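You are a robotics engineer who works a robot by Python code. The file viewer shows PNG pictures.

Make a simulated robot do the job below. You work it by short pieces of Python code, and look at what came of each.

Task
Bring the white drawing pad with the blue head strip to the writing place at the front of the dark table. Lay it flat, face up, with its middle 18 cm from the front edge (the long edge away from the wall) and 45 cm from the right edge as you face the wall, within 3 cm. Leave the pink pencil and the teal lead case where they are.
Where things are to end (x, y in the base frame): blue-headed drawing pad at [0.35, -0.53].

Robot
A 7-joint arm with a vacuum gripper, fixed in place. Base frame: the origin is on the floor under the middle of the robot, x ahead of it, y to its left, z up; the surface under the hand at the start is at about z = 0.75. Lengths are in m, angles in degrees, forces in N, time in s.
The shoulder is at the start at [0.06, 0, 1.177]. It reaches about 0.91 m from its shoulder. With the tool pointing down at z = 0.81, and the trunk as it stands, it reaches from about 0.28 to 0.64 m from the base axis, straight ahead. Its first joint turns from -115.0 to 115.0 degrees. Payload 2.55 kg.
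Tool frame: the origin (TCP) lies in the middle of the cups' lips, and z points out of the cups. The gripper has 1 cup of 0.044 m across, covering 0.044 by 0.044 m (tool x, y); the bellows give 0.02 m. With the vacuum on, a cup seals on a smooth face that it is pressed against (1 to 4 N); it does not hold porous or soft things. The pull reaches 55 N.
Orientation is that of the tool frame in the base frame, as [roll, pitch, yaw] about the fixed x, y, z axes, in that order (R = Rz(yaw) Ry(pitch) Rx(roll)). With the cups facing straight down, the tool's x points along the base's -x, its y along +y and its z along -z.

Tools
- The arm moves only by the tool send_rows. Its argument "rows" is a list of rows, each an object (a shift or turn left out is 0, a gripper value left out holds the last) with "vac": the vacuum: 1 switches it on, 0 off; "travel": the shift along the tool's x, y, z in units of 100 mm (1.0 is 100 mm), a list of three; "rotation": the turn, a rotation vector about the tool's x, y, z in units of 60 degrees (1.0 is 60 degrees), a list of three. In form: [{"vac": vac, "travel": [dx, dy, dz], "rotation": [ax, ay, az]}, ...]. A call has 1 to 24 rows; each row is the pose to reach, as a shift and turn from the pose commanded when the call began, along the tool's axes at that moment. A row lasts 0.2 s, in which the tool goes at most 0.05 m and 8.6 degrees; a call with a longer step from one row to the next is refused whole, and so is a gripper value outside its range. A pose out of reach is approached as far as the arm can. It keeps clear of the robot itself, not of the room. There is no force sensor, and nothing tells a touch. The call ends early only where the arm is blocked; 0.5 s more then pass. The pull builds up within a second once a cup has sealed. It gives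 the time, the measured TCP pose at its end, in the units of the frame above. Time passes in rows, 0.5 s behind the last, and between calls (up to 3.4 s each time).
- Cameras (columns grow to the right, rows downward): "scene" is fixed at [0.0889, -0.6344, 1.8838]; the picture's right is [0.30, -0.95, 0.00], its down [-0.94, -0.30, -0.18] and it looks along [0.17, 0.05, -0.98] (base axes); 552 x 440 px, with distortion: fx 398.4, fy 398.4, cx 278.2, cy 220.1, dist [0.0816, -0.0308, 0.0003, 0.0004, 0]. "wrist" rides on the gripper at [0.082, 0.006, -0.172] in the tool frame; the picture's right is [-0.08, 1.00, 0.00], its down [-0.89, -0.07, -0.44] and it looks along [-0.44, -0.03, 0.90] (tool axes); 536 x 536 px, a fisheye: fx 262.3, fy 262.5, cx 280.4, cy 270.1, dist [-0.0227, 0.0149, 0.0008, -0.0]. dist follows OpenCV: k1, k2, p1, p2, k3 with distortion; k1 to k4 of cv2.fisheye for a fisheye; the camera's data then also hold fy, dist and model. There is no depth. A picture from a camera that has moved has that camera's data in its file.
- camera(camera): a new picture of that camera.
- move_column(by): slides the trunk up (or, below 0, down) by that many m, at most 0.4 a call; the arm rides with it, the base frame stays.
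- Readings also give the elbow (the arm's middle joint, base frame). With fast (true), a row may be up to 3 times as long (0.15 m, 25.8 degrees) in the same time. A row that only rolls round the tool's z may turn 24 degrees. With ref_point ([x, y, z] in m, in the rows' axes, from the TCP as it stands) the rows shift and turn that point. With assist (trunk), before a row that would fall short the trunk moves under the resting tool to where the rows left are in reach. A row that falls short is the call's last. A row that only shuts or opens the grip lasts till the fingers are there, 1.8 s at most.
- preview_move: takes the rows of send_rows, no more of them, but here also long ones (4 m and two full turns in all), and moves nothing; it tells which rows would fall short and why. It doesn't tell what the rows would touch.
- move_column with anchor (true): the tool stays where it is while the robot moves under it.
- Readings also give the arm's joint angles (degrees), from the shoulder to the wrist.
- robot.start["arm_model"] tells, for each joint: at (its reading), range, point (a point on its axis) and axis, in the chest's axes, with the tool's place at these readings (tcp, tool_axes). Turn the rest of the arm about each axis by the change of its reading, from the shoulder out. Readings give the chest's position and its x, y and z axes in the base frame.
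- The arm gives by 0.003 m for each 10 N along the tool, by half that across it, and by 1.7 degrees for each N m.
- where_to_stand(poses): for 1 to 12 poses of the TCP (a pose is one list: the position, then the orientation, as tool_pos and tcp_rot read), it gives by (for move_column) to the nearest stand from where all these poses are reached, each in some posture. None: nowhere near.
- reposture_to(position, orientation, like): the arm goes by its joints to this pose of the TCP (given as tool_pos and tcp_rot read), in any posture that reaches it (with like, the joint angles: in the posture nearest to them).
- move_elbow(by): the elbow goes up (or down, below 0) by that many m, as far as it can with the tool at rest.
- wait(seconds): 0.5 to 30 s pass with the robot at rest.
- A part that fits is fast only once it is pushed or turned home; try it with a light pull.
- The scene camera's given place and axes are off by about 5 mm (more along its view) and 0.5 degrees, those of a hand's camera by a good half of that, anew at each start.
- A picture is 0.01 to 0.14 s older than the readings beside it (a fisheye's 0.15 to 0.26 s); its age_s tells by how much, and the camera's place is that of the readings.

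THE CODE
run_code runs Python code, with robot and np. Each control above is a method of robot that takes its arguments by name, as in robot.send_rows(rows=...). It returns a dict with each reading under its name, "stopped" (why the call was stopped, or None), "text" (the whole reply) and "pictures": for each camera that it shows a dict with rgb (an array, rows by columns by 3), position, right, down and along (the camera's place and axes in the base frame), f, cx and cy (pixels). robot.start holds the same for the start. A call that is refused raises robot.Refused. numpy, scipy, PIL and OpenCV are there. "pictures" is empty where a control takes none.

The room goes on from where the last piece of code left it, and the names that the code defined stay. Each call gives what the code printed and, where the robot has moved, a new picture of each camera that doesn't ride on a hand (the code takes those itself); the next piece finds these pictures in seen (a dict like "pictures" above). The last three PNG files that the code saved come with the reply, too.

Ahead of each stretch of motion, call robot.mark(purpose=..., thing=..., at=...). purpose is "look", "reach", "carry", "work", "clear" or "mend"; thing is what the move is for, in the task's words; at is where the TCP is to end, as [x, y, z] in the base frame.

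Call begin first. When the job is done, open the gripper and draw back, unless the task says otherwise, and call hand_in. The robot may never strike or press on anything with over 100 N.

Request:
begin()

```text
The code runs in /workdir/runs/start0.
time_s: 0.0
tool_pos: [-0.0545, -0.4677, 0.9897]
tcp_rot: [180.0, 0.1, 179.9]
joint angles: [103.6, 28.7, 9.7, 86.6, 0.0, 55.0, -103.6]
elbow: [0.0125, -0.193, 1.415]
trunk travel left (down, up): [-0.729, 0.261]
chest position: [-0.0015, -0.0013, 1.1771]
chest axes: [[1.0, -0.0004, 0.0011], [0.0004, 1.0, 0.0007], [-0.0011, -0.0007, 1.0]]
at 0 s; pictures: scene
```

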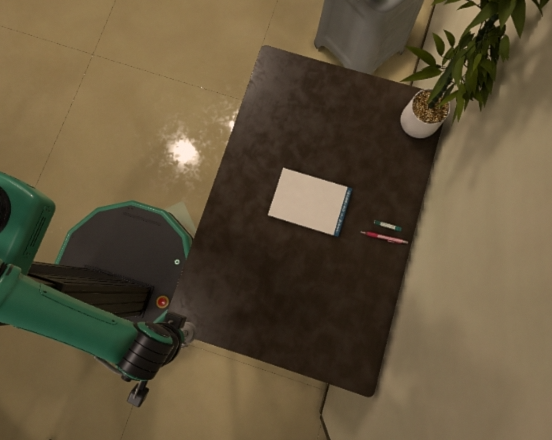

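```python
import cv2, json
from PIL import Image
print({k:(v if k!='pictures' else None) for k,v in robot.start.items()})
p=robot.start['pictures']['scene']
print({k:v for k,v in p.items() if k!='rgb'})
im=Image.fromarray(p['rgb']); im.resize((552*3,440*3),Image.BICUBIC).save('s0.png')
im.crop((250,150,430,270)).resize((180*8,120*8),Image.BICUBIC).save('s0c.png')
w=robot.camera(camera='wrist')
print(w['text'])
q=w['pictures']['wrist']; print({k:v for k,v in q.items() if k!='rgb'})
Image.fromarray(q['rgb']).resize((1072,1072),Image.BICUBIC).save('w0.png')
```

```text
{'stopped': None, 'text': 'time_s: 0.0\ntool_pos: [-0.0545, -0.4677, 0.9897]\ntcp_rot: [180.0, 0.1, 179.9]\njoint angles: [103.6, 28.7, 9.7, 86.6, 0.0, 55.0, -103.6]\nelbow: [0.0125, -0.193, 1.415]\ntrunk travel left (down, up): [-0.729, 0.261]\nchest position: [-0.0015, -0.0013, 1.1771]\nchest axes: [[1.0, -0.0004, 0.0011], [0.0004, 1.0, 0.0007], [-0.0011, -0.0007, 1.0]]', 'time_s': 0.0, 'tool_pos': [-0.0545, -0.4677, 0.9897], 'tcp_rot': [180.0, 0.1, 179.9], 'joint angles': [103.6, 28.7, 9.7, 86.6, 0.0, 55.0, -103.6], 'elbow': [0.0125, -0.193, 1.415], 'trunk travel left (down, up)': [-0.729, 0.261], 'chest position': [-0.0015, -0.0013, 1.1771], 'chest axes': [[1.0, -0.0004, 0.0011], [0.0004, 1.0, 0.0007], [-0.0011, -0.0007, 1.0]], 'pictures': None, 'arm_model': {'at': [103.63, 28.71, 9.72, 86.57, 0.0, 55.0, -103.61], 'range': [[-112.0, 112.0], [-18.0, 155.0], [-26.0, 95.0], [2.0, 147.0], [-164.0, 164.0], [-115.0, 55.0], [-172.0, 172.0]], 'point': [[0.0612, 0.0008, -0.0999], [0.0613, 0.0009, 0.0001], [0.0437, -0.0723, 0.1378], [0.0143, -0.1942, 0.2386], [-0.0101, -0.2947, 0.2099], [-0.0518, -0.466, 0.0867], [-0.0519, -0.466, 0.0167]], 'axis': [[-0.0011, -0.0007, -1.0], [0.9718, -0.2357, -0.0009], [0.9718, -0.2357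, -0.0009], [0.9718, -0.2357, -0.0009], [-0.1937, -0.7965, -0.5728], [0.9718, -0.2357, -0.001], [-0.0012, -0.0007, -1.0]], 'slides': [False, False, False, False, False, False, False], 'tcp': [-0.0521, -0.4662, -0.1863], 'tool_axes': [[-1.0, 0.0004, 0.0012], [0.0004, 1.0, -0.0007], [-0.0012, -0.0007, -1.0]]}}
{'position': array([ 0.0889, -0.6344,  1.8838]), 'right': array([ 0.305 , -0.9523,  0.    ]), 'down': array([-0.9371, -0.3001, -0.1782]), 'along': array([ 0.1698,  0.0544, -0.984 ]), 'f': 398.4, 'cx': 278.2, 'cy': 220.1, 'fy': 398.4, 'dist': array([ 0.0816, -0.0308,  0.0003,  0.0004,  0.    ]), 'model': 'radial', 'age_s': 0.092}
taken
{'position': array([-0.1372, -0.4606,  1.1606]), 'right': array([7.970e-02, 9.968e-01, 9.000e-04]), 'down': array([ 0.8921, -0.0718,  0.446 ]), 'along': array([ 0.4447, -0.0347, -0.895 ]), 'f': 262.3, 'cx': 280.4, 'cy': 270.1, 'fy': 262.5, 'dist': array([-0.0227,  0.0149,  0.0008, -0.    ]), 'model': 'fisheye', 'age_s': 0.249}
at 0 s; pictures: s0.png, s0c.png, w0.png
```

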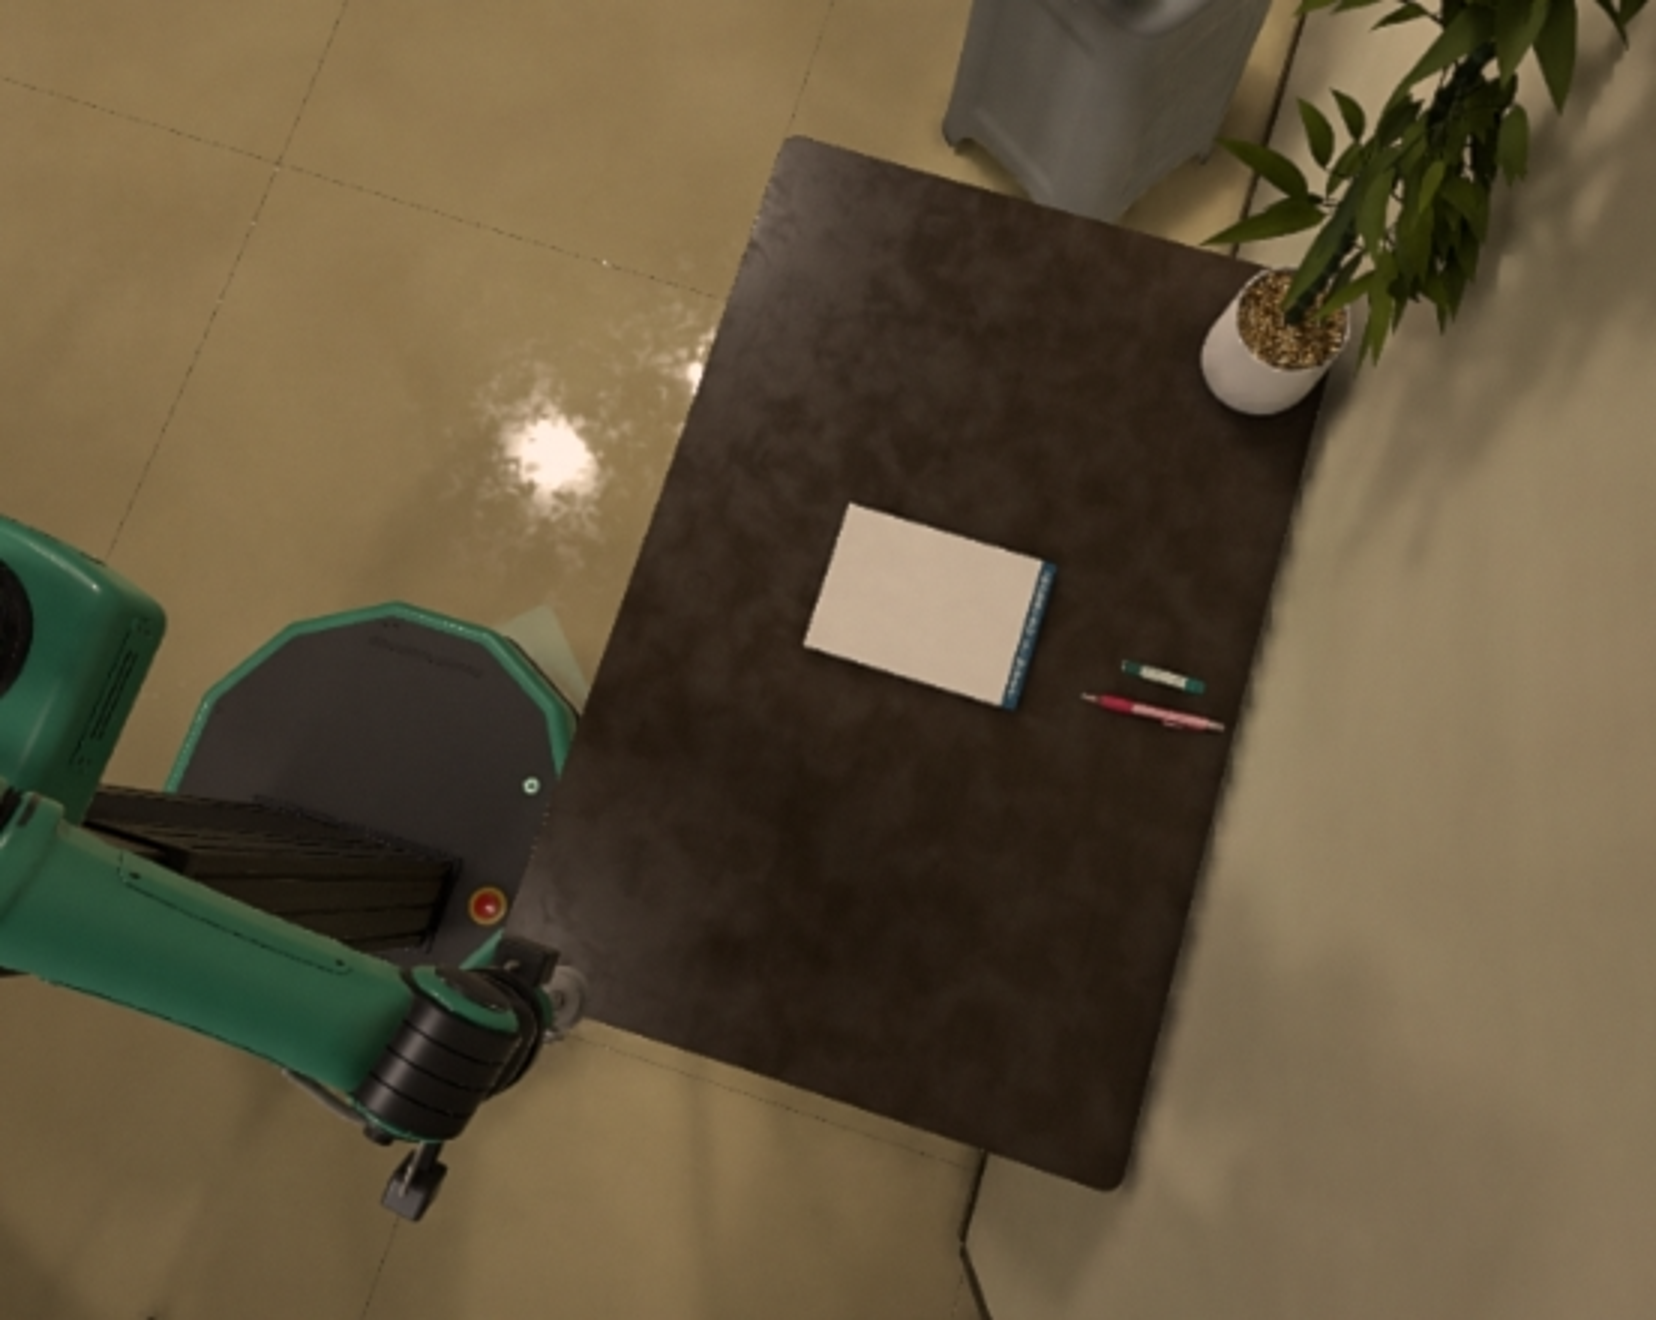

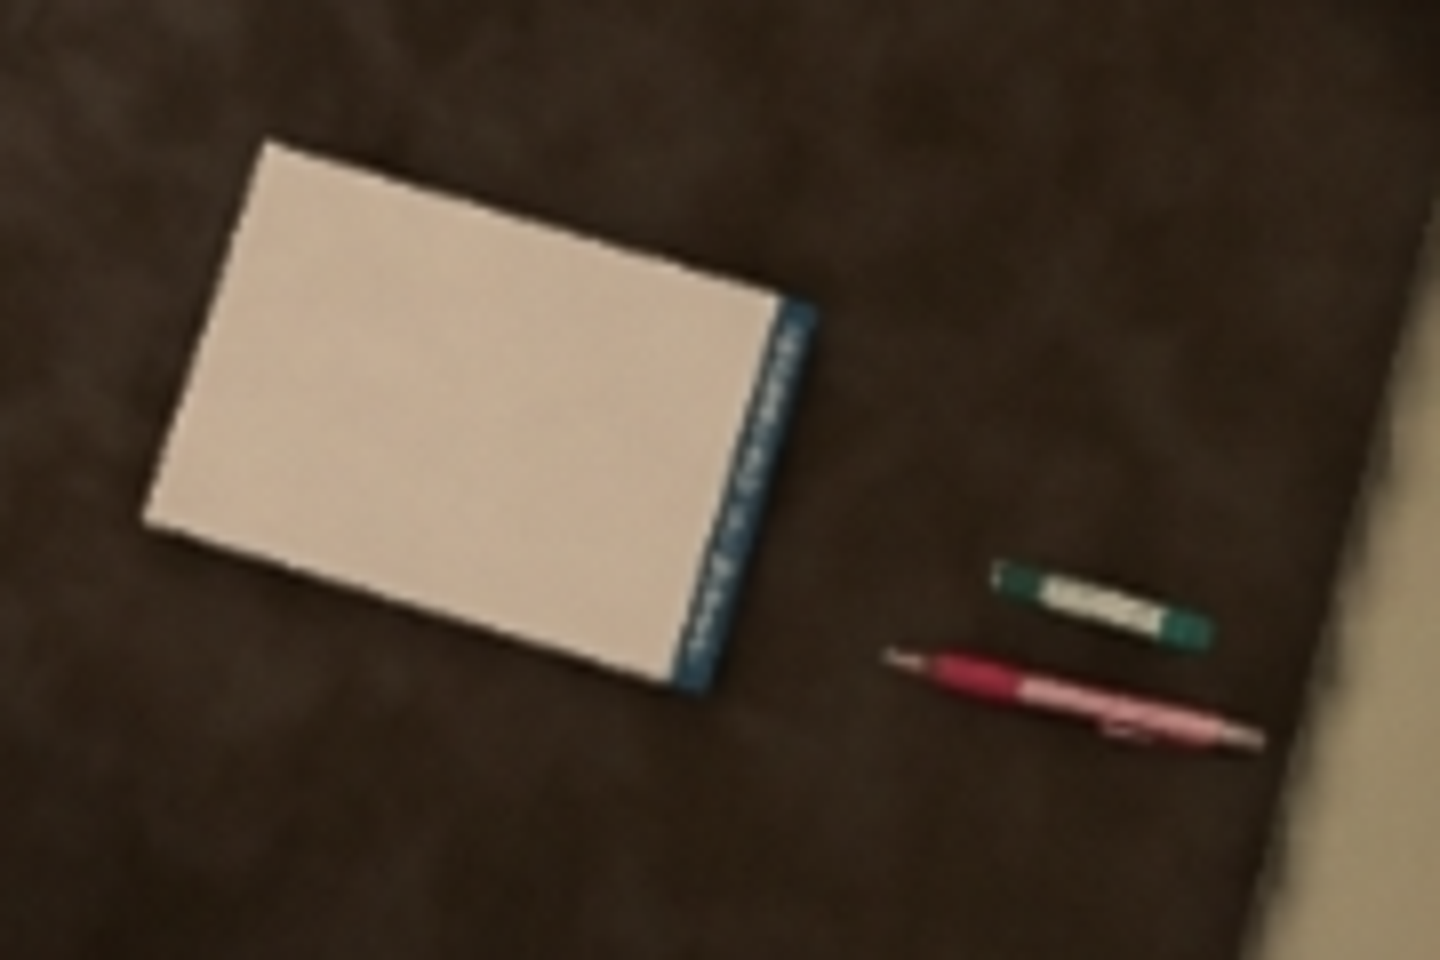

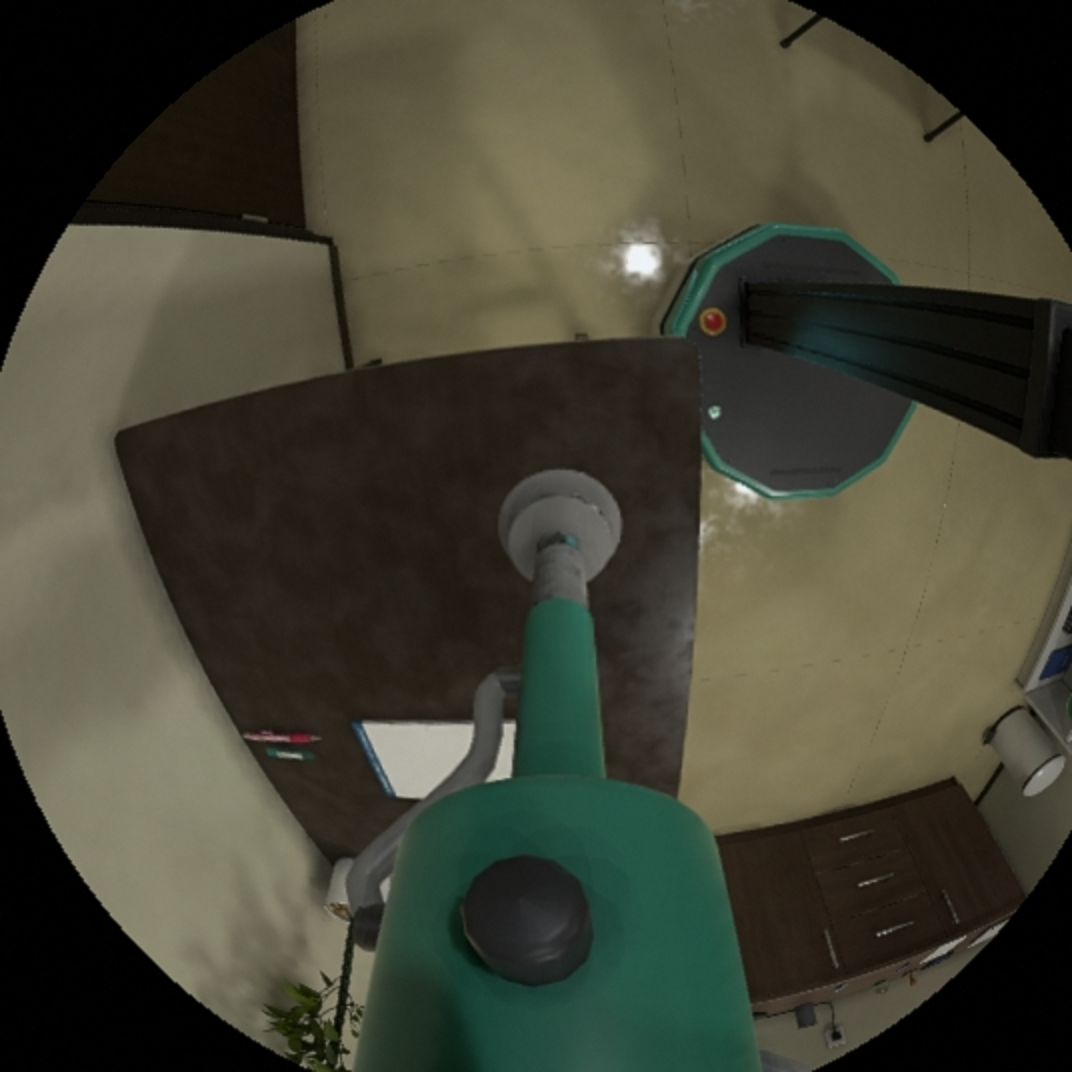

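```python
def ray(c,uv):
    uv=np.array(uv,float).reshape(-1,1,2)
    K=np.array([[c['f'],0,c['cx']],[0,c['fy'],c['cy']],[0,0,1]])
    if c['model']=='fisheye': n=cv2.fisheye.undistortPoints(uv,K,np.array(c['dist']))
    else: n=cv2.undistortPoints(uv,K,np.array(c['dist']))
    n=n.reshape(-1,2)
    d=n[:,:1]*c['right']+n[:,1:]*c['down']+c['along']
    return d/np.linalg.norm(d,axis=1,keepdims=True)
def onz(c,uv,z):
    d=ray(c,uv); t=(z-c['position'][2])/d[:,2]
    return c['position']+d*t[:,None]
def proj(c,P):
    P=np.array(P,float).reshape(-1,3)-c['position']
    X=np.stack([P@c['right'],P@c['down'],P@c['along']],1)
    K=np.array([[c['f'],0,c['cx']],[0,c['fy'],c['cy']],[0,0,1]])
    if c['model']=='fisheye': u,_=cv2.fisheye.projectPoints(X.reshape(-1,1,3),np.zeros(3),np.zeros(3),K,np.array(c['dist']))
    else: u,_=cv2.projectPoints(X,np.zeros(3),np.zeros(3),K,np.array(c['dist']))
    return u.reshape(-1,2)
def tri(cs,uvs):
    A=np.zeros((3,3));b=np.zeros(3);L=[]
    for c,uv in zip(cs,uvs):
        d=ray(c,uv)[0];M=np.eye(3)-np.outer(d,d);A+=M;b+=M@c['position'];L.append((M,c['position']))
    X=np.linalg.solve(A,b)
    return X,[np.linalg.norm(M@(X-o)) for M,o in L]
np.set_printoptions(precision=4,suppress=True)
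S0=p;W0=q
pad=np.array([[266,139],[820,304],[711,697],[142,521]])/8+[250,150]-0.5
for z in (0.75,0.76,0.77):
    P=onz(S0,pad,z);print(z,P,P.mean(0),np.linalg.norm(P-np.roll(P,1,0),axis=1))
tb=np.array([[786,134],[715,330],[590,695],[515,905],[600,1020],[980,1148],[1125,1195],[1230,750],[1320,400],[1200,245]])/3-0.5
print(onz(S0,tb,0.75))
print(onz(W0,np.array([[115,432],[350,370],[698,340],[697,600],[681,790]])/2-.5,0.75))
print(tri([S0,W0],[pad[2],np.array([351,722])/2-.5]))
print(tri([S0,W0],[pad[1],np.array([388,797])/2-.5]))
print(tri([S0,W0],[tb[6],np.array([113,432])/2-.5]))
print(tri([S0,W0],[np.array([883,655])/8+[250,150]-0.5,np.array([321,738])/2-.5]))
Image.fromarray(W0['rgb']).crop((100,330,290,430)).resize((190*8,800),Image.BICUBIC).save('w0c.png')
```

```text
0.75 [[ 0.4411 -0.5357  0.75  ]
 [ 0.4427 -0.7477  0.75  ]
 [ 0.2913 -0.7505  0.75  ]
 [ 0.2902 -0.5366  0.75  ]] [ 0.3663 -0.6426  0.75  ] [0.1509 0.212  0.1514 0.214 ]
0.76 [[ 0.438  -0.5366  0.76  ]
 [ 0.4396 -0.7467  0.76  ]
 [ 0.2895 -0.7495  0.76  ]
 [ 0.2885 -0.5374  0.76  ]] [ 0.3639 -0.6426  0.76  ] [0.1496 0.2102 0.1501 0.2121]
0.77 [[ 0.4349 -0.5374  0.77  ]
 [ 0.4365 -0.7457  0.77  ]
 [ 0.2877 -0.7485  0.77  ]
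 [ 0.2867 -0.5383  0.77  ]] [ 0.3615 -0.6425  0.77  ] [0.1482 0.2083 0.1488 0.2102]
[[ 0.796  -0.3536  0.75  ]
 [ 0.5711 -0.3517  0.75  ]
 [ 0.1821 -0.3575  0.75  ]
 [-0.0228 -0.3592  0.75  ]
 [-0.0948 -0.4685  0.75  ]
 [-0.0937 -0.8267  0.75  ]
 [-0.0906 -0.9577  0.75  ]
 [ 0.3174 -0.9511  0.75  ]
 [ 0.6807 -0.9466  0.75  ]
 [ 0.8052 -0.7916  0.75  ]]
[[-0.1003 -0.9392  0.75  ]
 [-0.1034 -0.6372  0.75  ]
 [-0.1004 -0.3559  0.75  ]
 [ 0.1397 -0.3528  0.75  ]
 [ 0.444  -0.3492  0.75  ]]
(array([ 0.292 , -0.7509,  0.7464]), [np.float64(3.994724739375041e-05), np.float64(3.994724739394748e-05)])
(array([ 0.4429, -0.7481,  0.749 ]), [np.float64(0.00029553548034418536), np.float64(0.0002955354803442794)])
(array([-0.0966, -0.9642,  0.7304]), [np.float64(0.002907936444289542), np.float64(0.0029079364442896635)])
(array([ 0.3247, -0.8059,  0.7473]), [np.float64(0.0009714933370521767), np.float64(0.0009714933370523557)])
at 0 s; pictures: w0c.png
```

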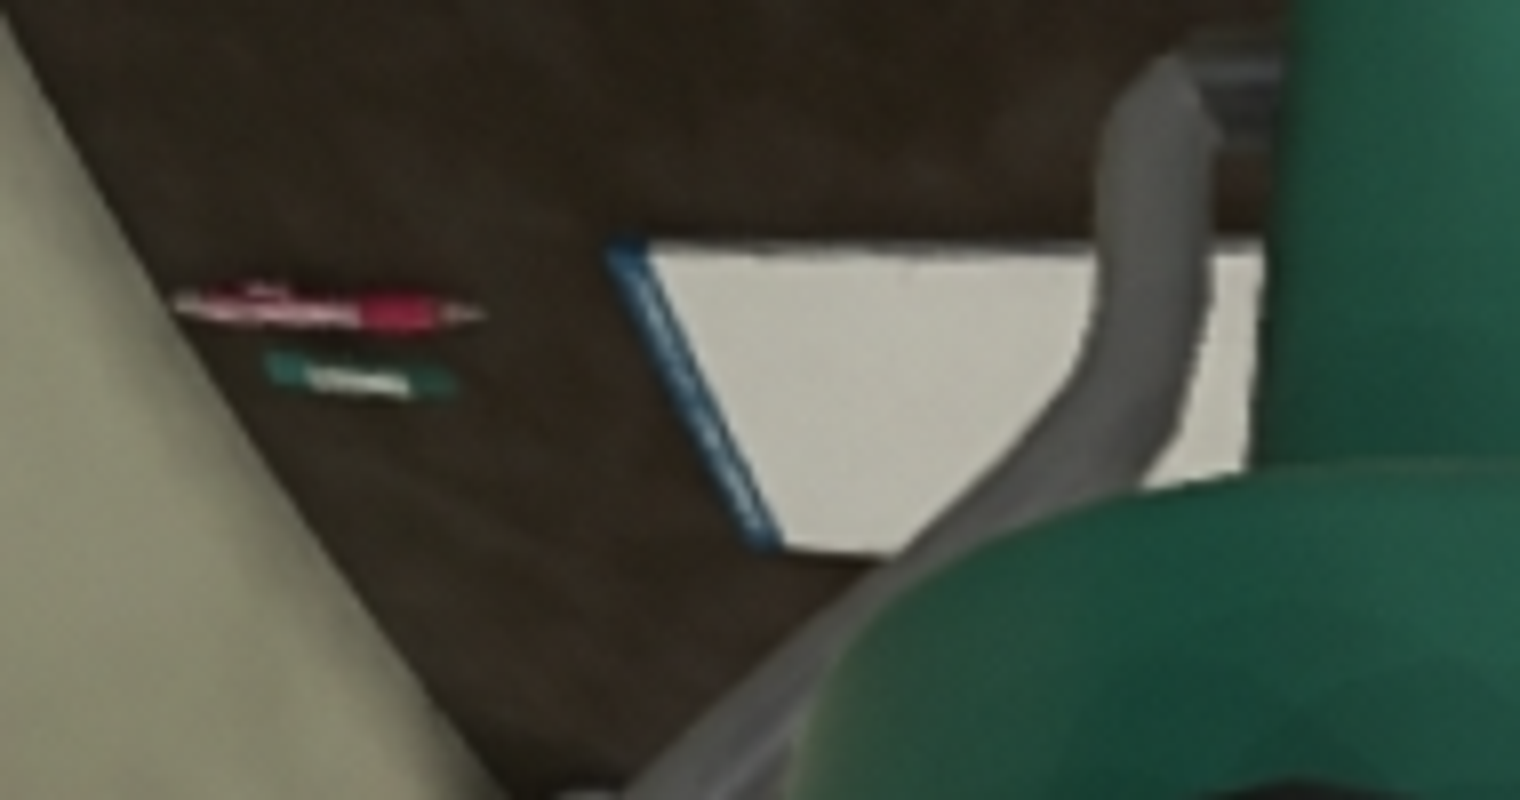

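```python
from scipy.spatial.transform import Rotation as Rot
def Rm(e): return Rot.from_euler('xyz',e,degrees=True).as_matrix()
cmd_p=np.array(robot.start['tool_pos']); cmd_R=Rm(robot.start['tcp_rot'])
Rd=Rm([180,0,180])
def mkrows(ps,Rs=None,vac=None,p0=None,R0=None):
    p0=cmd_p if p0 is None else p0; R0=cmd_R if R0 is None else R0
    rows=[]
    for i,P in enumerate(ps):
        R=Rd if Rs is None else Rs[i]
        r={'travel':[float(x) for x in R0.T@(np.array(P)-p0)/0.1],'rotation':[float(x) for x in Rot.from_matrix(R0.T@R).as_rotvec(degrees=True)/60]}
        if vac is not None: r['vac']=vac[i] if hasattr(vac,'__len__') else vac
        rows.append(r)
    return rows
poses=[[0.364,-0.643,0.82,180,0,180],[0.364,-0.643,0.745,180,0,180],[0.35,-0.53,0.745,180,0,180],[0.35,-0.53,0.88,180,0,180]]
print(robot.where_to_stand(poses=poses)['text'])
print(robot.preview_move(rows=mkrows([[0.15,-0.55,0.92],[0.364,-0.643,0.83],[0.364,-0.643,0.745],[0.35,-0.53,0.78],[0.35,-0.53,0.745]]))['text'])
```

```text
by: None
would fall short: row 2, 3, 4, 5 (row 2: joint 3, 6 at its end (1 is at the shoulder); short by 0.251 m and 1.0 degrees; no clear posture reaches the last pose from here; it does with the tool turned by [-15.0, 0.0, 0.0] degrees about the base axes; with assist the robot looks for a place from which the rows are in reach)
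at 0 s; pictures: scene
```

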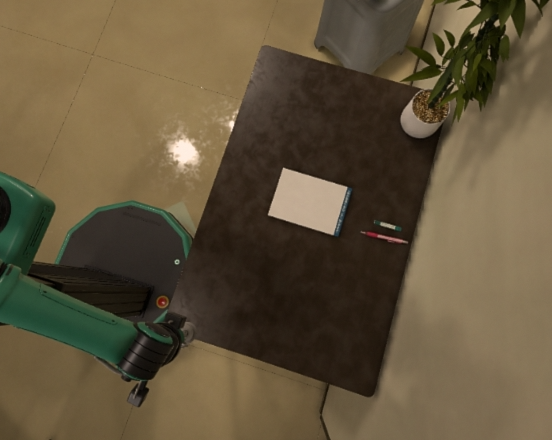

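```python
am=robot.start['arm_model']
at=np.array(am['at']);rng=np.array(am['range']);pt=np.array(am['point']);ax=np.array(am['axis']);ax/=np.linalg.norm(ax,axis=1,keepdims=True)
tcp0=np.array(am['tcp']);TA=np.array(am['tool_axes']).T
CH=np.array(robot.start['chest position']);CA=np.array(robot.start['chest axes']).T
def fk(q,dz=0,allp=False):
    R=np.eye(3);t=np.zeros(3);P=[]
    for i in range(7):
        P.append(R@pt[i]+t)
        Ri=Rot.from_rotvec(ax[i]*np.radians(q[i]-at[i])).as_matrix()
        t=t+R@(pt[i]-Ri@pt[i]);R=R@Ri
    o=CH+[0,0,dz]
    if allp: return np.array([o+CA@x for x in P+[R@tcp0+t]])
    return o+CA@(R@tcp0+t),CA@R@TA
print(fk(at),fk(at,allp=True))
from scipy.optimize import minimize,least_squares
def maxr(z,dz,lean=0):
    # planar
    best=None
    for s in range(6):
        x0=np.random.uniform(rng[[1,2,3,5],0],rng[[1,2,3,5],1])
        def F(x): return fk([0,x[0],x[1],x[2],0,x[3],0],dz)
        r=minimize(lambda x:-F(x)[0][0]*100,x0,bounds=rng[[1,2,3,5]],constraints=[{'type':'eq','fun':lambda x:[100*(F(x)[0][2]-z),np.degrees(np.arctan2(F(x)[1][0,2],-F(x)[1][2,2]))-lean]}],method='SLSQP')
        if r.success and (best is None or r.fun<best.fun): best=r
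    return None if best is None else (round(-best.fun/100-0.06,3),best.x.round(1))
for dz in (0.2,0.15,0.1,0.05,0,-0.05,-0.1,-0.15,-0.2,-0.3):
    print(dz,maxr(0.755,dz),maxr(0.755,dz,5),maxr(0.755,dz,10))
```

```text
(array([-0.0536, -0.4673,  0.9904]), array([[-1.    ,  0.0008, -0.0001],
       [ 0.0008,  1.    ,  0.    ],
       [ 0.0001,  0.    , -1.    ]])) [[ 0.0598 -0.0005  1.0773]
 [ 0.0598 -0.0004  1.1773]
 [ 0.042  -0.0737  1.3149]
 [ 0.0125 -0.1957  1.4156]
 [-0.0119 -0.2961  1.3868]
 [-0.0536 -0.4673  1.2634]
 [-0.0536 -0.4673  1.1934]
 [-0.0536 -0.4673  0.9904]]
0.2 (np.float64(0.531), array([123.3, -12.8,  19.3,  50.3])) (np.float64(0.555), array([123.4, -12.8,  19.3,  45.1])) (np.float64(0.576), array([123.7, -12.8,  19.3,  39.8]))
0.15 (np.float64(0.561), array([117.6, -12.8,  20.3,  55. ])) (np.float64(0.584), array([118.2, -12.8,  19.3,  50.4])) (np.float64(0.606), array([118.5, -12.8,  19.3,  45.1]))
0.1 (np.float64(0.582), array([107.8, -12.8,  30. ,  55. ])) (np.float64(0.608), array([112.8, -12.8,  20. ,  55. ])) (np.float64(0.631), array([113.5, -12.8,  19.3,  50.1]))
0.05 (np.float64(0.594), array([ 98.5, -12.8,  39.3,  55. ])) (np.float64(0.625), array([103.3, -12.8,  29.5,  55. ])) (np.float64(0.65), array([108.6, -12.8,  19.3,  54.9]))
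0 (np.float64(0.597), array([ 89.5, -12.8,  48.4,  55. ])) (np.float64(0.632), array([ 94.2, -12.8,  38.7,  55. ])) (np.float64(0.662), array([ 99.4, -12.8,  28.4,  55. ]))
-0.05 (np.float64(0.593), array([ 80.4, -12.8,  57.4,  55. ])) (np.float64(0.632), array([ 85.1, -12.8,  47.7,  55. ])) (np.float64(0.667), array([ 90.4, -12.8,  37.5,  55. ]))
-0.1 (np.float64(0.58), array([ 71.1, -12.8,  66.7,  55. ])) (np.float64(0.624), array([ 76. , -12.8,  56.8,  55. ])) (np.float64(0.663), array([ 81.3, -12.8,  46.5,  55. ]))
-0.15 (np.float64(0.558), array([ 61.2, -12.8,  76.6,  55. ])) (np.float64(0.607), array([ 66.5, -12.8,  66.4,  55. ])) (np.float64(0.651), array([ 72. , -12.8,  55.8,  55. ]))
-0.2 (np.float64(0.524), array([ 50.3, -12.8,  87.5,  55. ])) (np.float64(0.579), array([ 56.2, -12.8,  76.7,  55. ])) (np.float64(0.63), array([ 62.3, -12.8,  65.6,  55. ]))
-0.3 (np.float64(0.376), array([ 17.6, -12.8, 120.2,  55. ])) (np.float64(0.471), array([ 29.4, -12.8, 103.4,  55. ])) (np.float64(0.548), array([ 38.7, -12.8,  89.1,  55. ]))
at 0 s; pictures: none, as the robot has not moved
```

```python
G=np.array([0.345,-0.568])
u=G-[0.06,0];print(np.linalg.norm(u));u/=np.linalg.norm(u)
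def leanR(a): return Rot.from_rotvec(np.radians(a)*np.array([u[1],-u[0],0])).as_matrix()@Rd
RL=leanR(7)
def path(ctrl,n,R0,R1):
    from math import comb
    ctrl=np.array(ctrl,float);m=len(ctrl)-1
    t=np.linspace(0,1,400);B=sum(comb(m,i)*(t**i*(1-t)**(m-i))[:,None]*ctrl[i] for i in range(m+1))
    L=np.r_[0,np.cumsum(np.linalg.norm(np.diff(B,axis=0),axis=1))];L/=L[-1]
    k=np.arange(1,n+1)/n;s=3*k**2-2*k**3
    ps=np.stack([np.interp(s,L,B[:,j]) for j in range(3)],1)
    rv=Rot.from_matrix(R0.T@R1).as_rotvec()
    return list(ps),[R0@Rot.from_rotvec(rv*x).as_matrix() for x in s]
ps,Rs=path([cmd_p,[0.25,-0.53,0.89],[*G,0.805]],15,cmd_R,RL)
print(np.linalg.norm(np.diff(np.vstack([cmd_p,ps]),axis=0),axis=1))
print(robot.preview_move(rows=mkrows(ps+[[*G,0.77],[*G,0.742],[*G,0.78],[0.331,-0.455,0.78],[0.331,-0.455,0.745],[0.331,-0.455,0.86]],Rs+[RL]*6))['text'])
```

```text
0.6354911486401679
[0.0058 0.0163 0.0251 0.0324 0.0381 0.0421 0.0445 0.0453 0.0445 0.0421
 0.0381 0.0324 0.0251 0.0163 0.0058]
every row is in reach
at 0 s; pictures: scene
```

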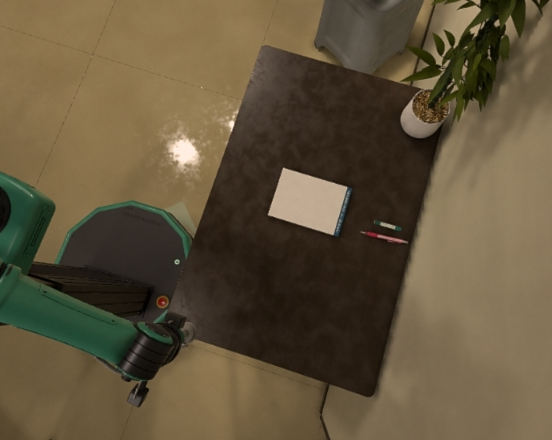

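```python
def go(ps,Rs,vac=None,**k):
    global cmd_p,cmd_R
    r=robot.send_rows(rows=mkrows(ps,Rs,vac),**k)
    cmd_p=np.array(ps[-1],float);cmd_R=Rs[-1]
    print(r['text'],r['stopped']);print('cmd',cmd_p,Rot.from_matrix(cmd_R).as_euler('xyz',degrees=True))
    return r
robot.mark(purpose='reach',thing='white drawing pad with the blue head strip',at=[0.345,-0.568,0.75])
r=go(ps,Rs,0)
W1=robot.camera(camera='wrist')['pictures']['wrist']
Image.fromarray(W1['rgb']).resize((1608,1608),Image.BICUBIC).save('w1.png')
```

```text
time_s: 4.2
tool_pos: [0.3482, -0.5661, 0.8036]
tcp_rot: [-173.8, 3.2, -179.9]
joint angles: [63.1, 75.4, 3.4, 42.7, 0.0, 51.5, -63.1]
elbow: [0.2029, -0.2783, 1.2133]
joints allow a turn about the tool's z of: [230.0, -110.0]
trunk travel left (down, up): [-0.729, 0.261]
chest position: [0.0013, -0.0019, 1.1751]
chest axes: [[1.0, 0.0, -0.0004], [0.0, 1.0, 0.0012], [0.0004, -0.0012, 1.0]] None
cmd [ 0.345 -0.568  0.805] [-173.7372    3.1331 -179.8286]
at 4 s; pictures: scene, w1.png
```

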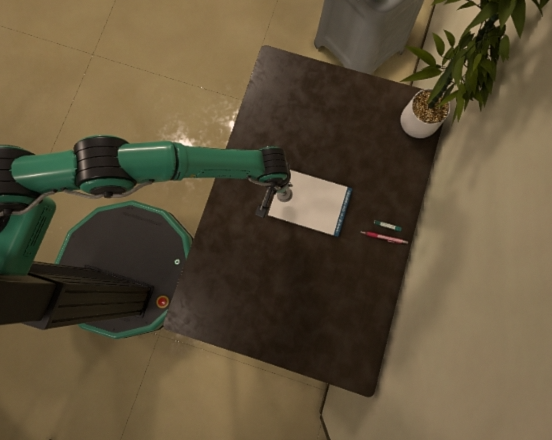

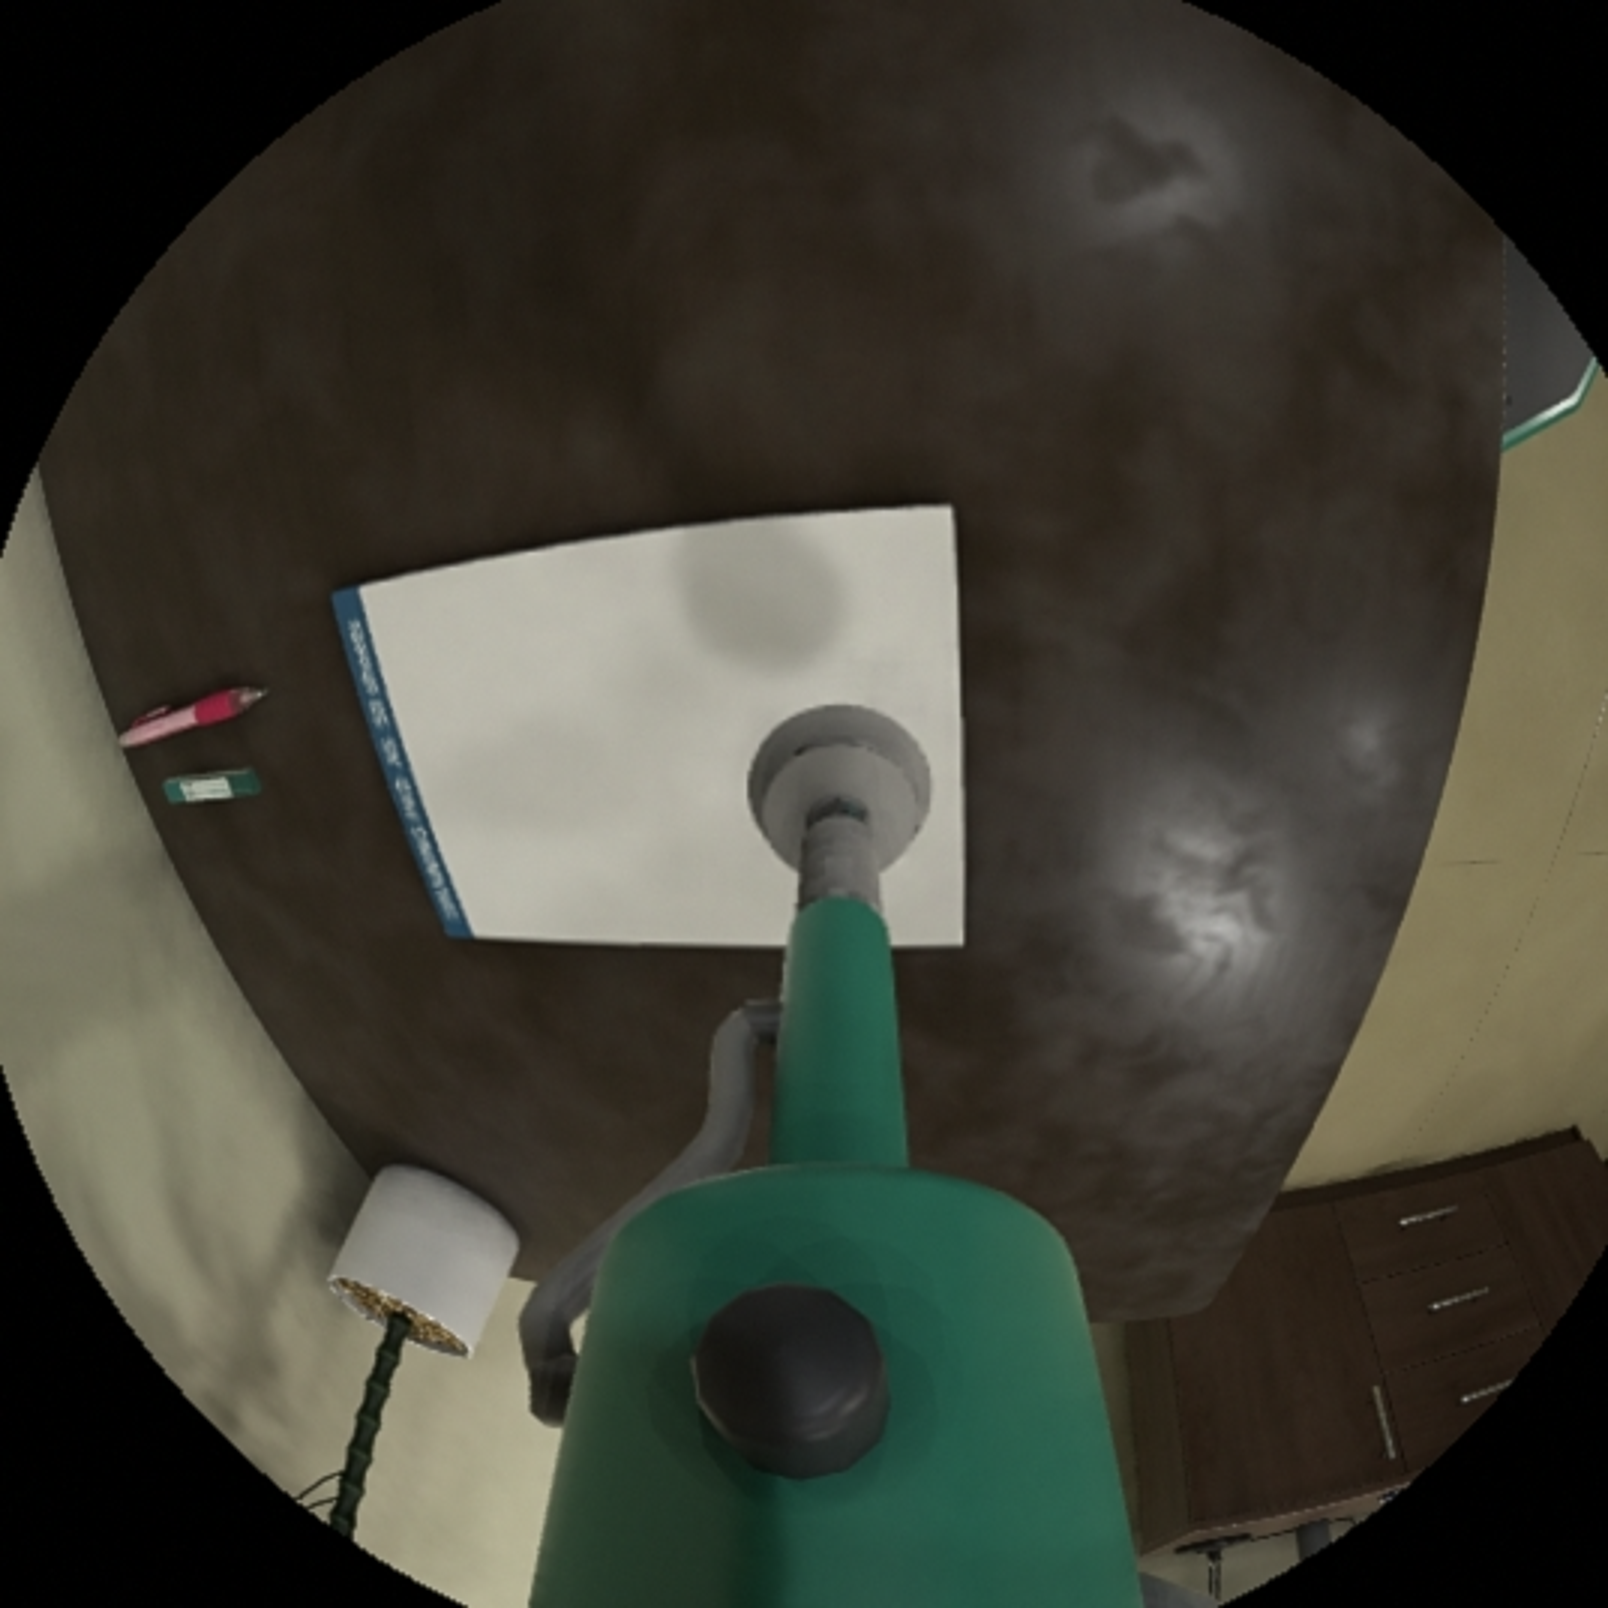

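```python
padw=np.array([[964,945],[447,936],[331,594],[953,505]])/3-.5
for z in (0.75,0.755,0.76,0.765):
    P=onz(W1,padw,z);print(z,P.mean(0),np.linalg.norm(P-np.roll(P,1,0),axis=1))
print(onz(W1,padw,0.757))
for i in range(4): print(tri([S0,W1],[pad[i],padw[i]]))
print(tri([W0,W1],[np.array([608,252])/8+[100,330]-.5,padw[2]]))
print(tri([W0,W1],[np.array([753,548])/8+[100,330]-.5,padw[1]]))
print('front edge',onz(W1,np.array([[1501,460],[1480,660],[1425,870],[1300,1160]])/3-.5,0.75))
print(proj(W1,r['tool_pos'])*3+1.5)
```

```text
0.75 [ 0.3616 -0.6454  0.75  ] [0.153  0.2179 0.153  0.217 ]
0.755 [ 0.3591 -0.6431  0.755 ] [0.1495 0.2129 0.1495 0.2121]
0.76 [ 0.3567 -0.6407  0.76  ] [0.146  0.208  0.1461 0.2072]
0.765 [ 0.3543 -0.6384  0.765 ] [0.1426 0.203  0.1426 0.2023]
[[ 0.4314 -0.5365  0.757 ]
 [ 0.4331 -0.7474  0.757 ]
 [ 0.2849 -0.7474  0.757 ]
 [ 0.2833 -0.5373  0.757 ]]
(array([ 0.4433, -0.5356,  0.7428]), [np.float64(0.0005099877144396888), np.float64(0.0005099877144394933)])
(array([ 0.4384, -0.7489,  0.7545]), [np.float64(0.003214826076701873), np.float64(0.0032148260767017865)])
(array([ 0.2878, -0.7499,  0.755 ]), [np.float64(0.002575465891385673), np.float64(0.0025754658913855486)])
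(array([ 0.2794, -0.5396,  0.8   ]), [np.float64(0.0023204280295624747), np.float64(0.0023204280295624716)])
(array([ 0.2844, -0.7448,  0.757 ]), [np.float64(0.0018736151322687263), np.float64(0.0018736151322687987)])
(array([ 0.4284, -0.7416,  0.7608]), [np.float64(0.00166864791482365), np.float64(0.0016686479148237225)])
front edge [[ 0.2577 -0.3557  0.75  ]
 [ 0.3264 -0.3524  0.75  ]
 [ 0.4119 -0.3521  0.75  ]
 [ 0.5973 -0.3513  0.75  ]]
[[848.3841 805.1476]]
at 4 s; pictures: none, as the robot has not moved
```

```python
G2=np.array([0.345,-0.571])
robot.mark(purpose='reach',thing='white drawing pad with the blue head strip',at=[0.345,-0.571,0.749])
ps=[[0.345,-0.569,0.797],[0.345,-0.570,0.782],[*G2,0.768],[*G2,0.758],[*G2,0.752],[*G2,0.749],[*G2,0.749]]
r=go(ps,[RL]*7,[0,0,0,1,1,1,1])
W2=robot.camera(camera='wrist')['pictures']['wrist']
Image.fromarray(W2['rgb']).resize((1608,1608),Image.BICUBIC).save('w2.png')
```

```text
time_s: 5.8
tool_pos: [0.3437, -0.568, 0.7588]
tcp_rot: [-174.4, 2.6, 180.0]
joint angles: [63.3, 90.1, -1.7, 30.0, -0.3, 55.8, -63.0]
elbow: [0.2012, -0.2829, 1.1457]
joints allow a turn about the tool's z of: [230.0, -110.0]
trunk travel left (down, up): [-0.729, 0.261]
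chest position: [-0.0018, 0.0056, 1.1756]
chest axes: [[1.0, 0.0, 0.0025], [0.0, 1.0, -0.0038], [-0.0025, 0.0038, 1.0]] None
cmd [ 0.345 -0.571  0.749] [-173.7372    3.1331 -179.8286]
at 6 s; pictures: scene, w2.png
```

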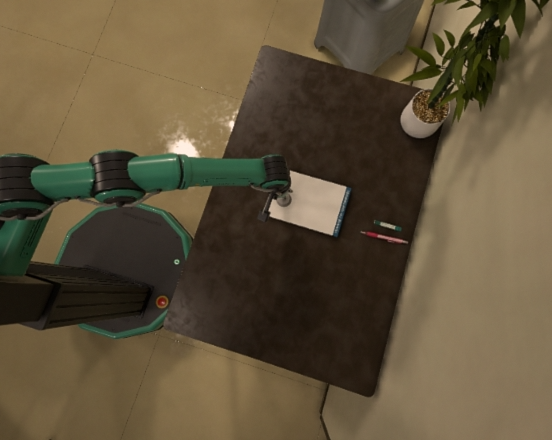

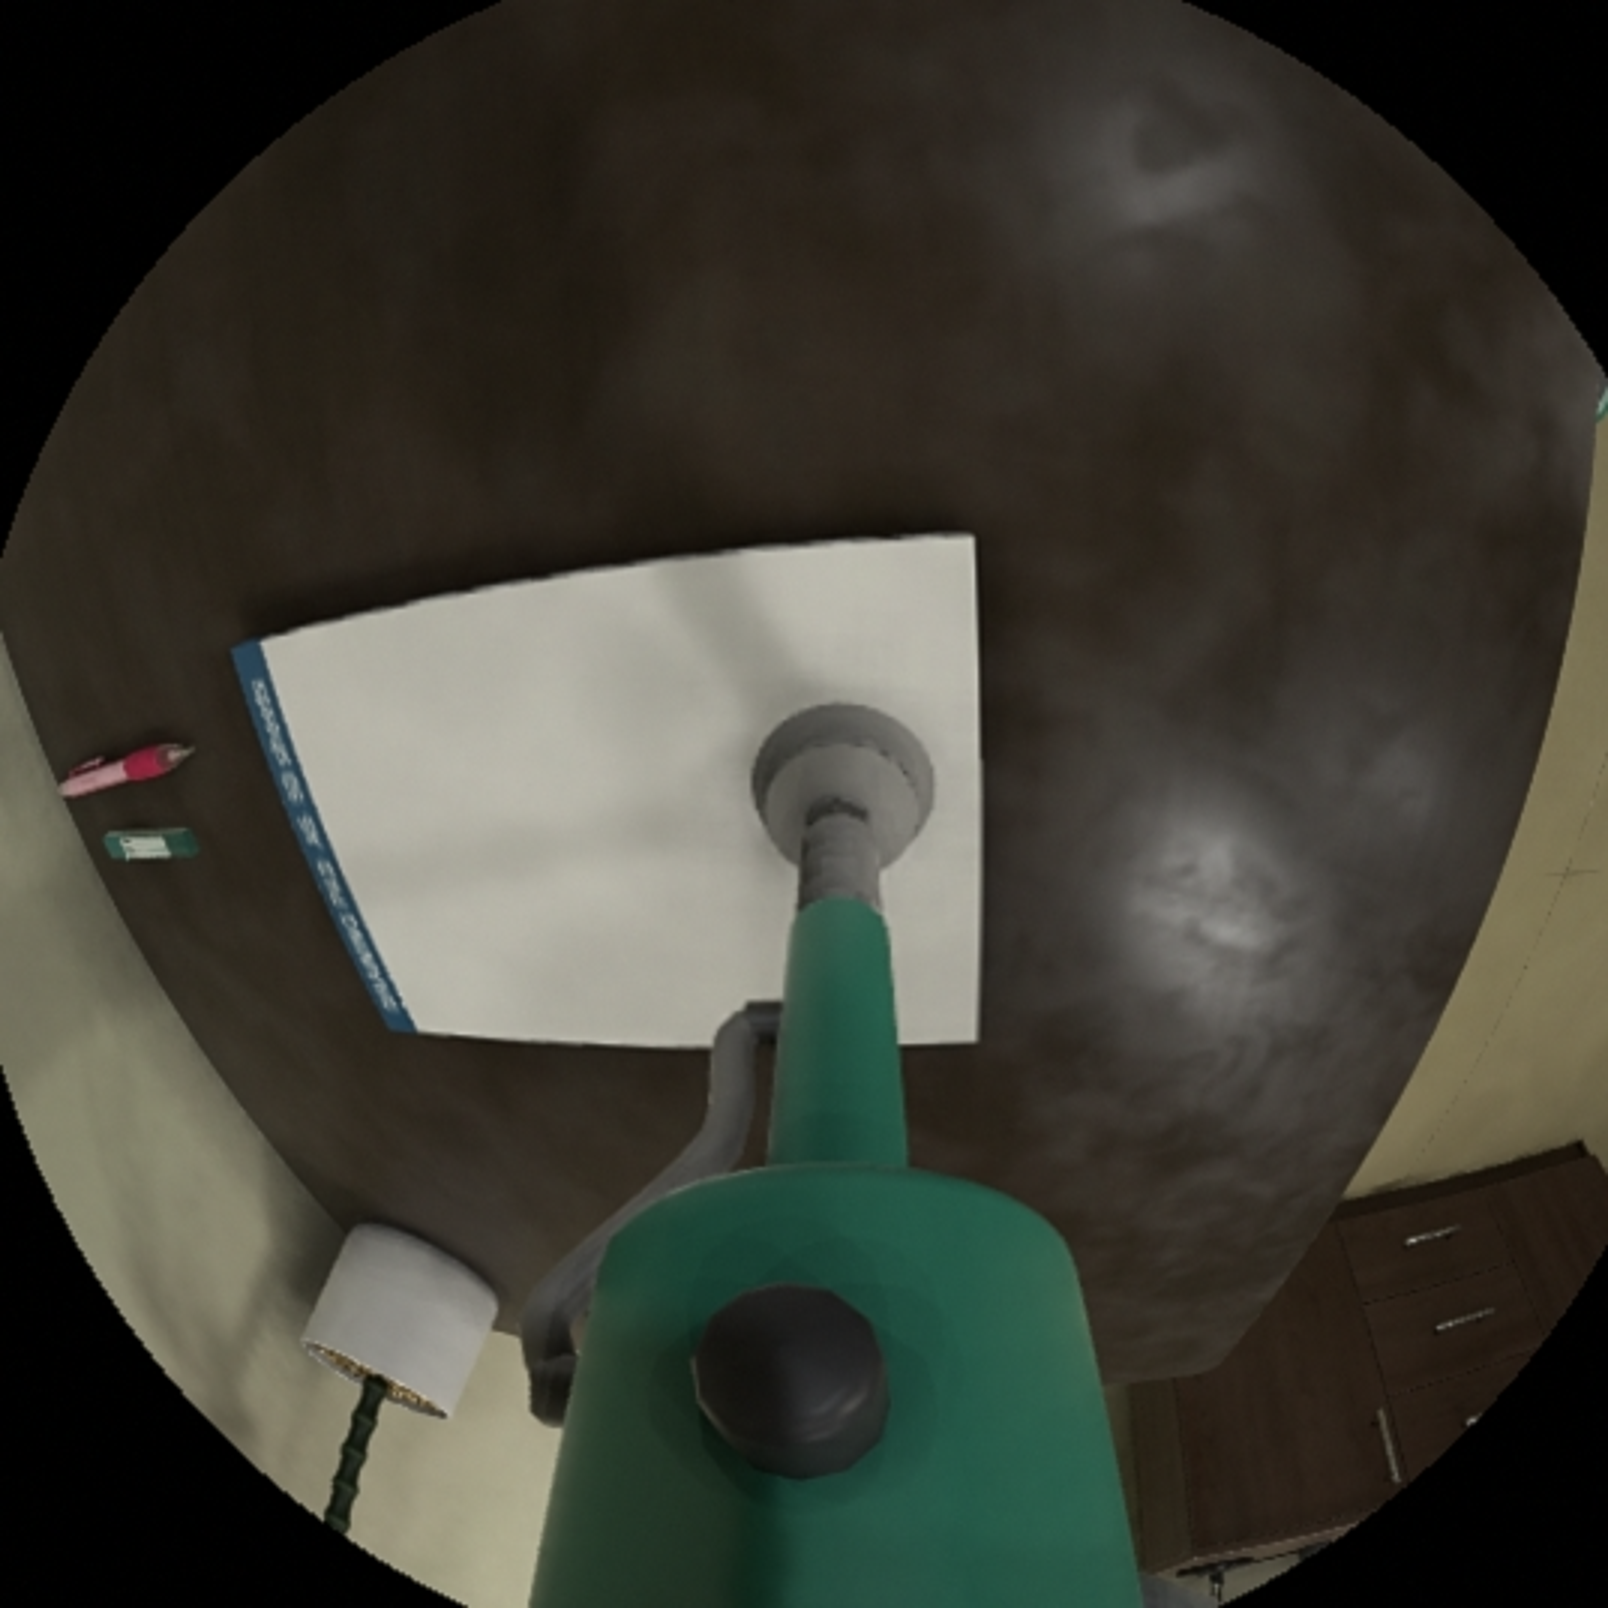

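```python
model=np.array([[0.074,0.105,0],[0.074,-0.105,0],[-0.074,-0.105,0],[-0.074,0.105,0]])
def fitpad(c,uv,x0=(0.36,-0.64,0.76)):
    f=lambda x:(proj(c,x[:3]+Rot.from_rotvec(x[3:]).apply(model))-uv).ravel()
    s=least_squares(f,np.r_[x0,0,0,0]);x=s.x
    print('centre',x[:3],'rot',np.degrees(x[3:]),'res',np.abs(s.fun).max());print(x[:3]+Rot.from_rotvec(x[3:]).apply(model))
    return x
x1=fitpad(W1,padw)
x2=fitpad(W2,np.array([[978,1042],[390,1029],[231,650],[975,534]])/3-.5)
Image.fromarray(seen['scene']['rgb']).crop((250,150,430,270)).resize((180*8,120*8),Image.BICUBIC).save('s2c.png')
```

```text
centre [ 0.358  -0.6419  0.757 ] rot [-0.2649 -0.2592  0.3194] res 0.252475160541735
[[ 0.4314 -0.5365  0.7569]
 [ 0.4326 -0.7465  0.7579]
 [ 0.2846 -0.7473  0.7572]
 [ 0.2834 -0.5373  0.7562]]
centre [ 0.3558 -0.6384  0.76  ] rot [-2.0788 -0.0176  0.4535] res 0.42292299271798584
[[ 0.429  -0.5329  0.7562]
 [ 0.4307 -0.7427  0.7638]
 [ 0.2827 -0.7439  0.7638]
 [ 0.281  -0.534   0.7562]]
at 6 s; pictures: s2c.png
```

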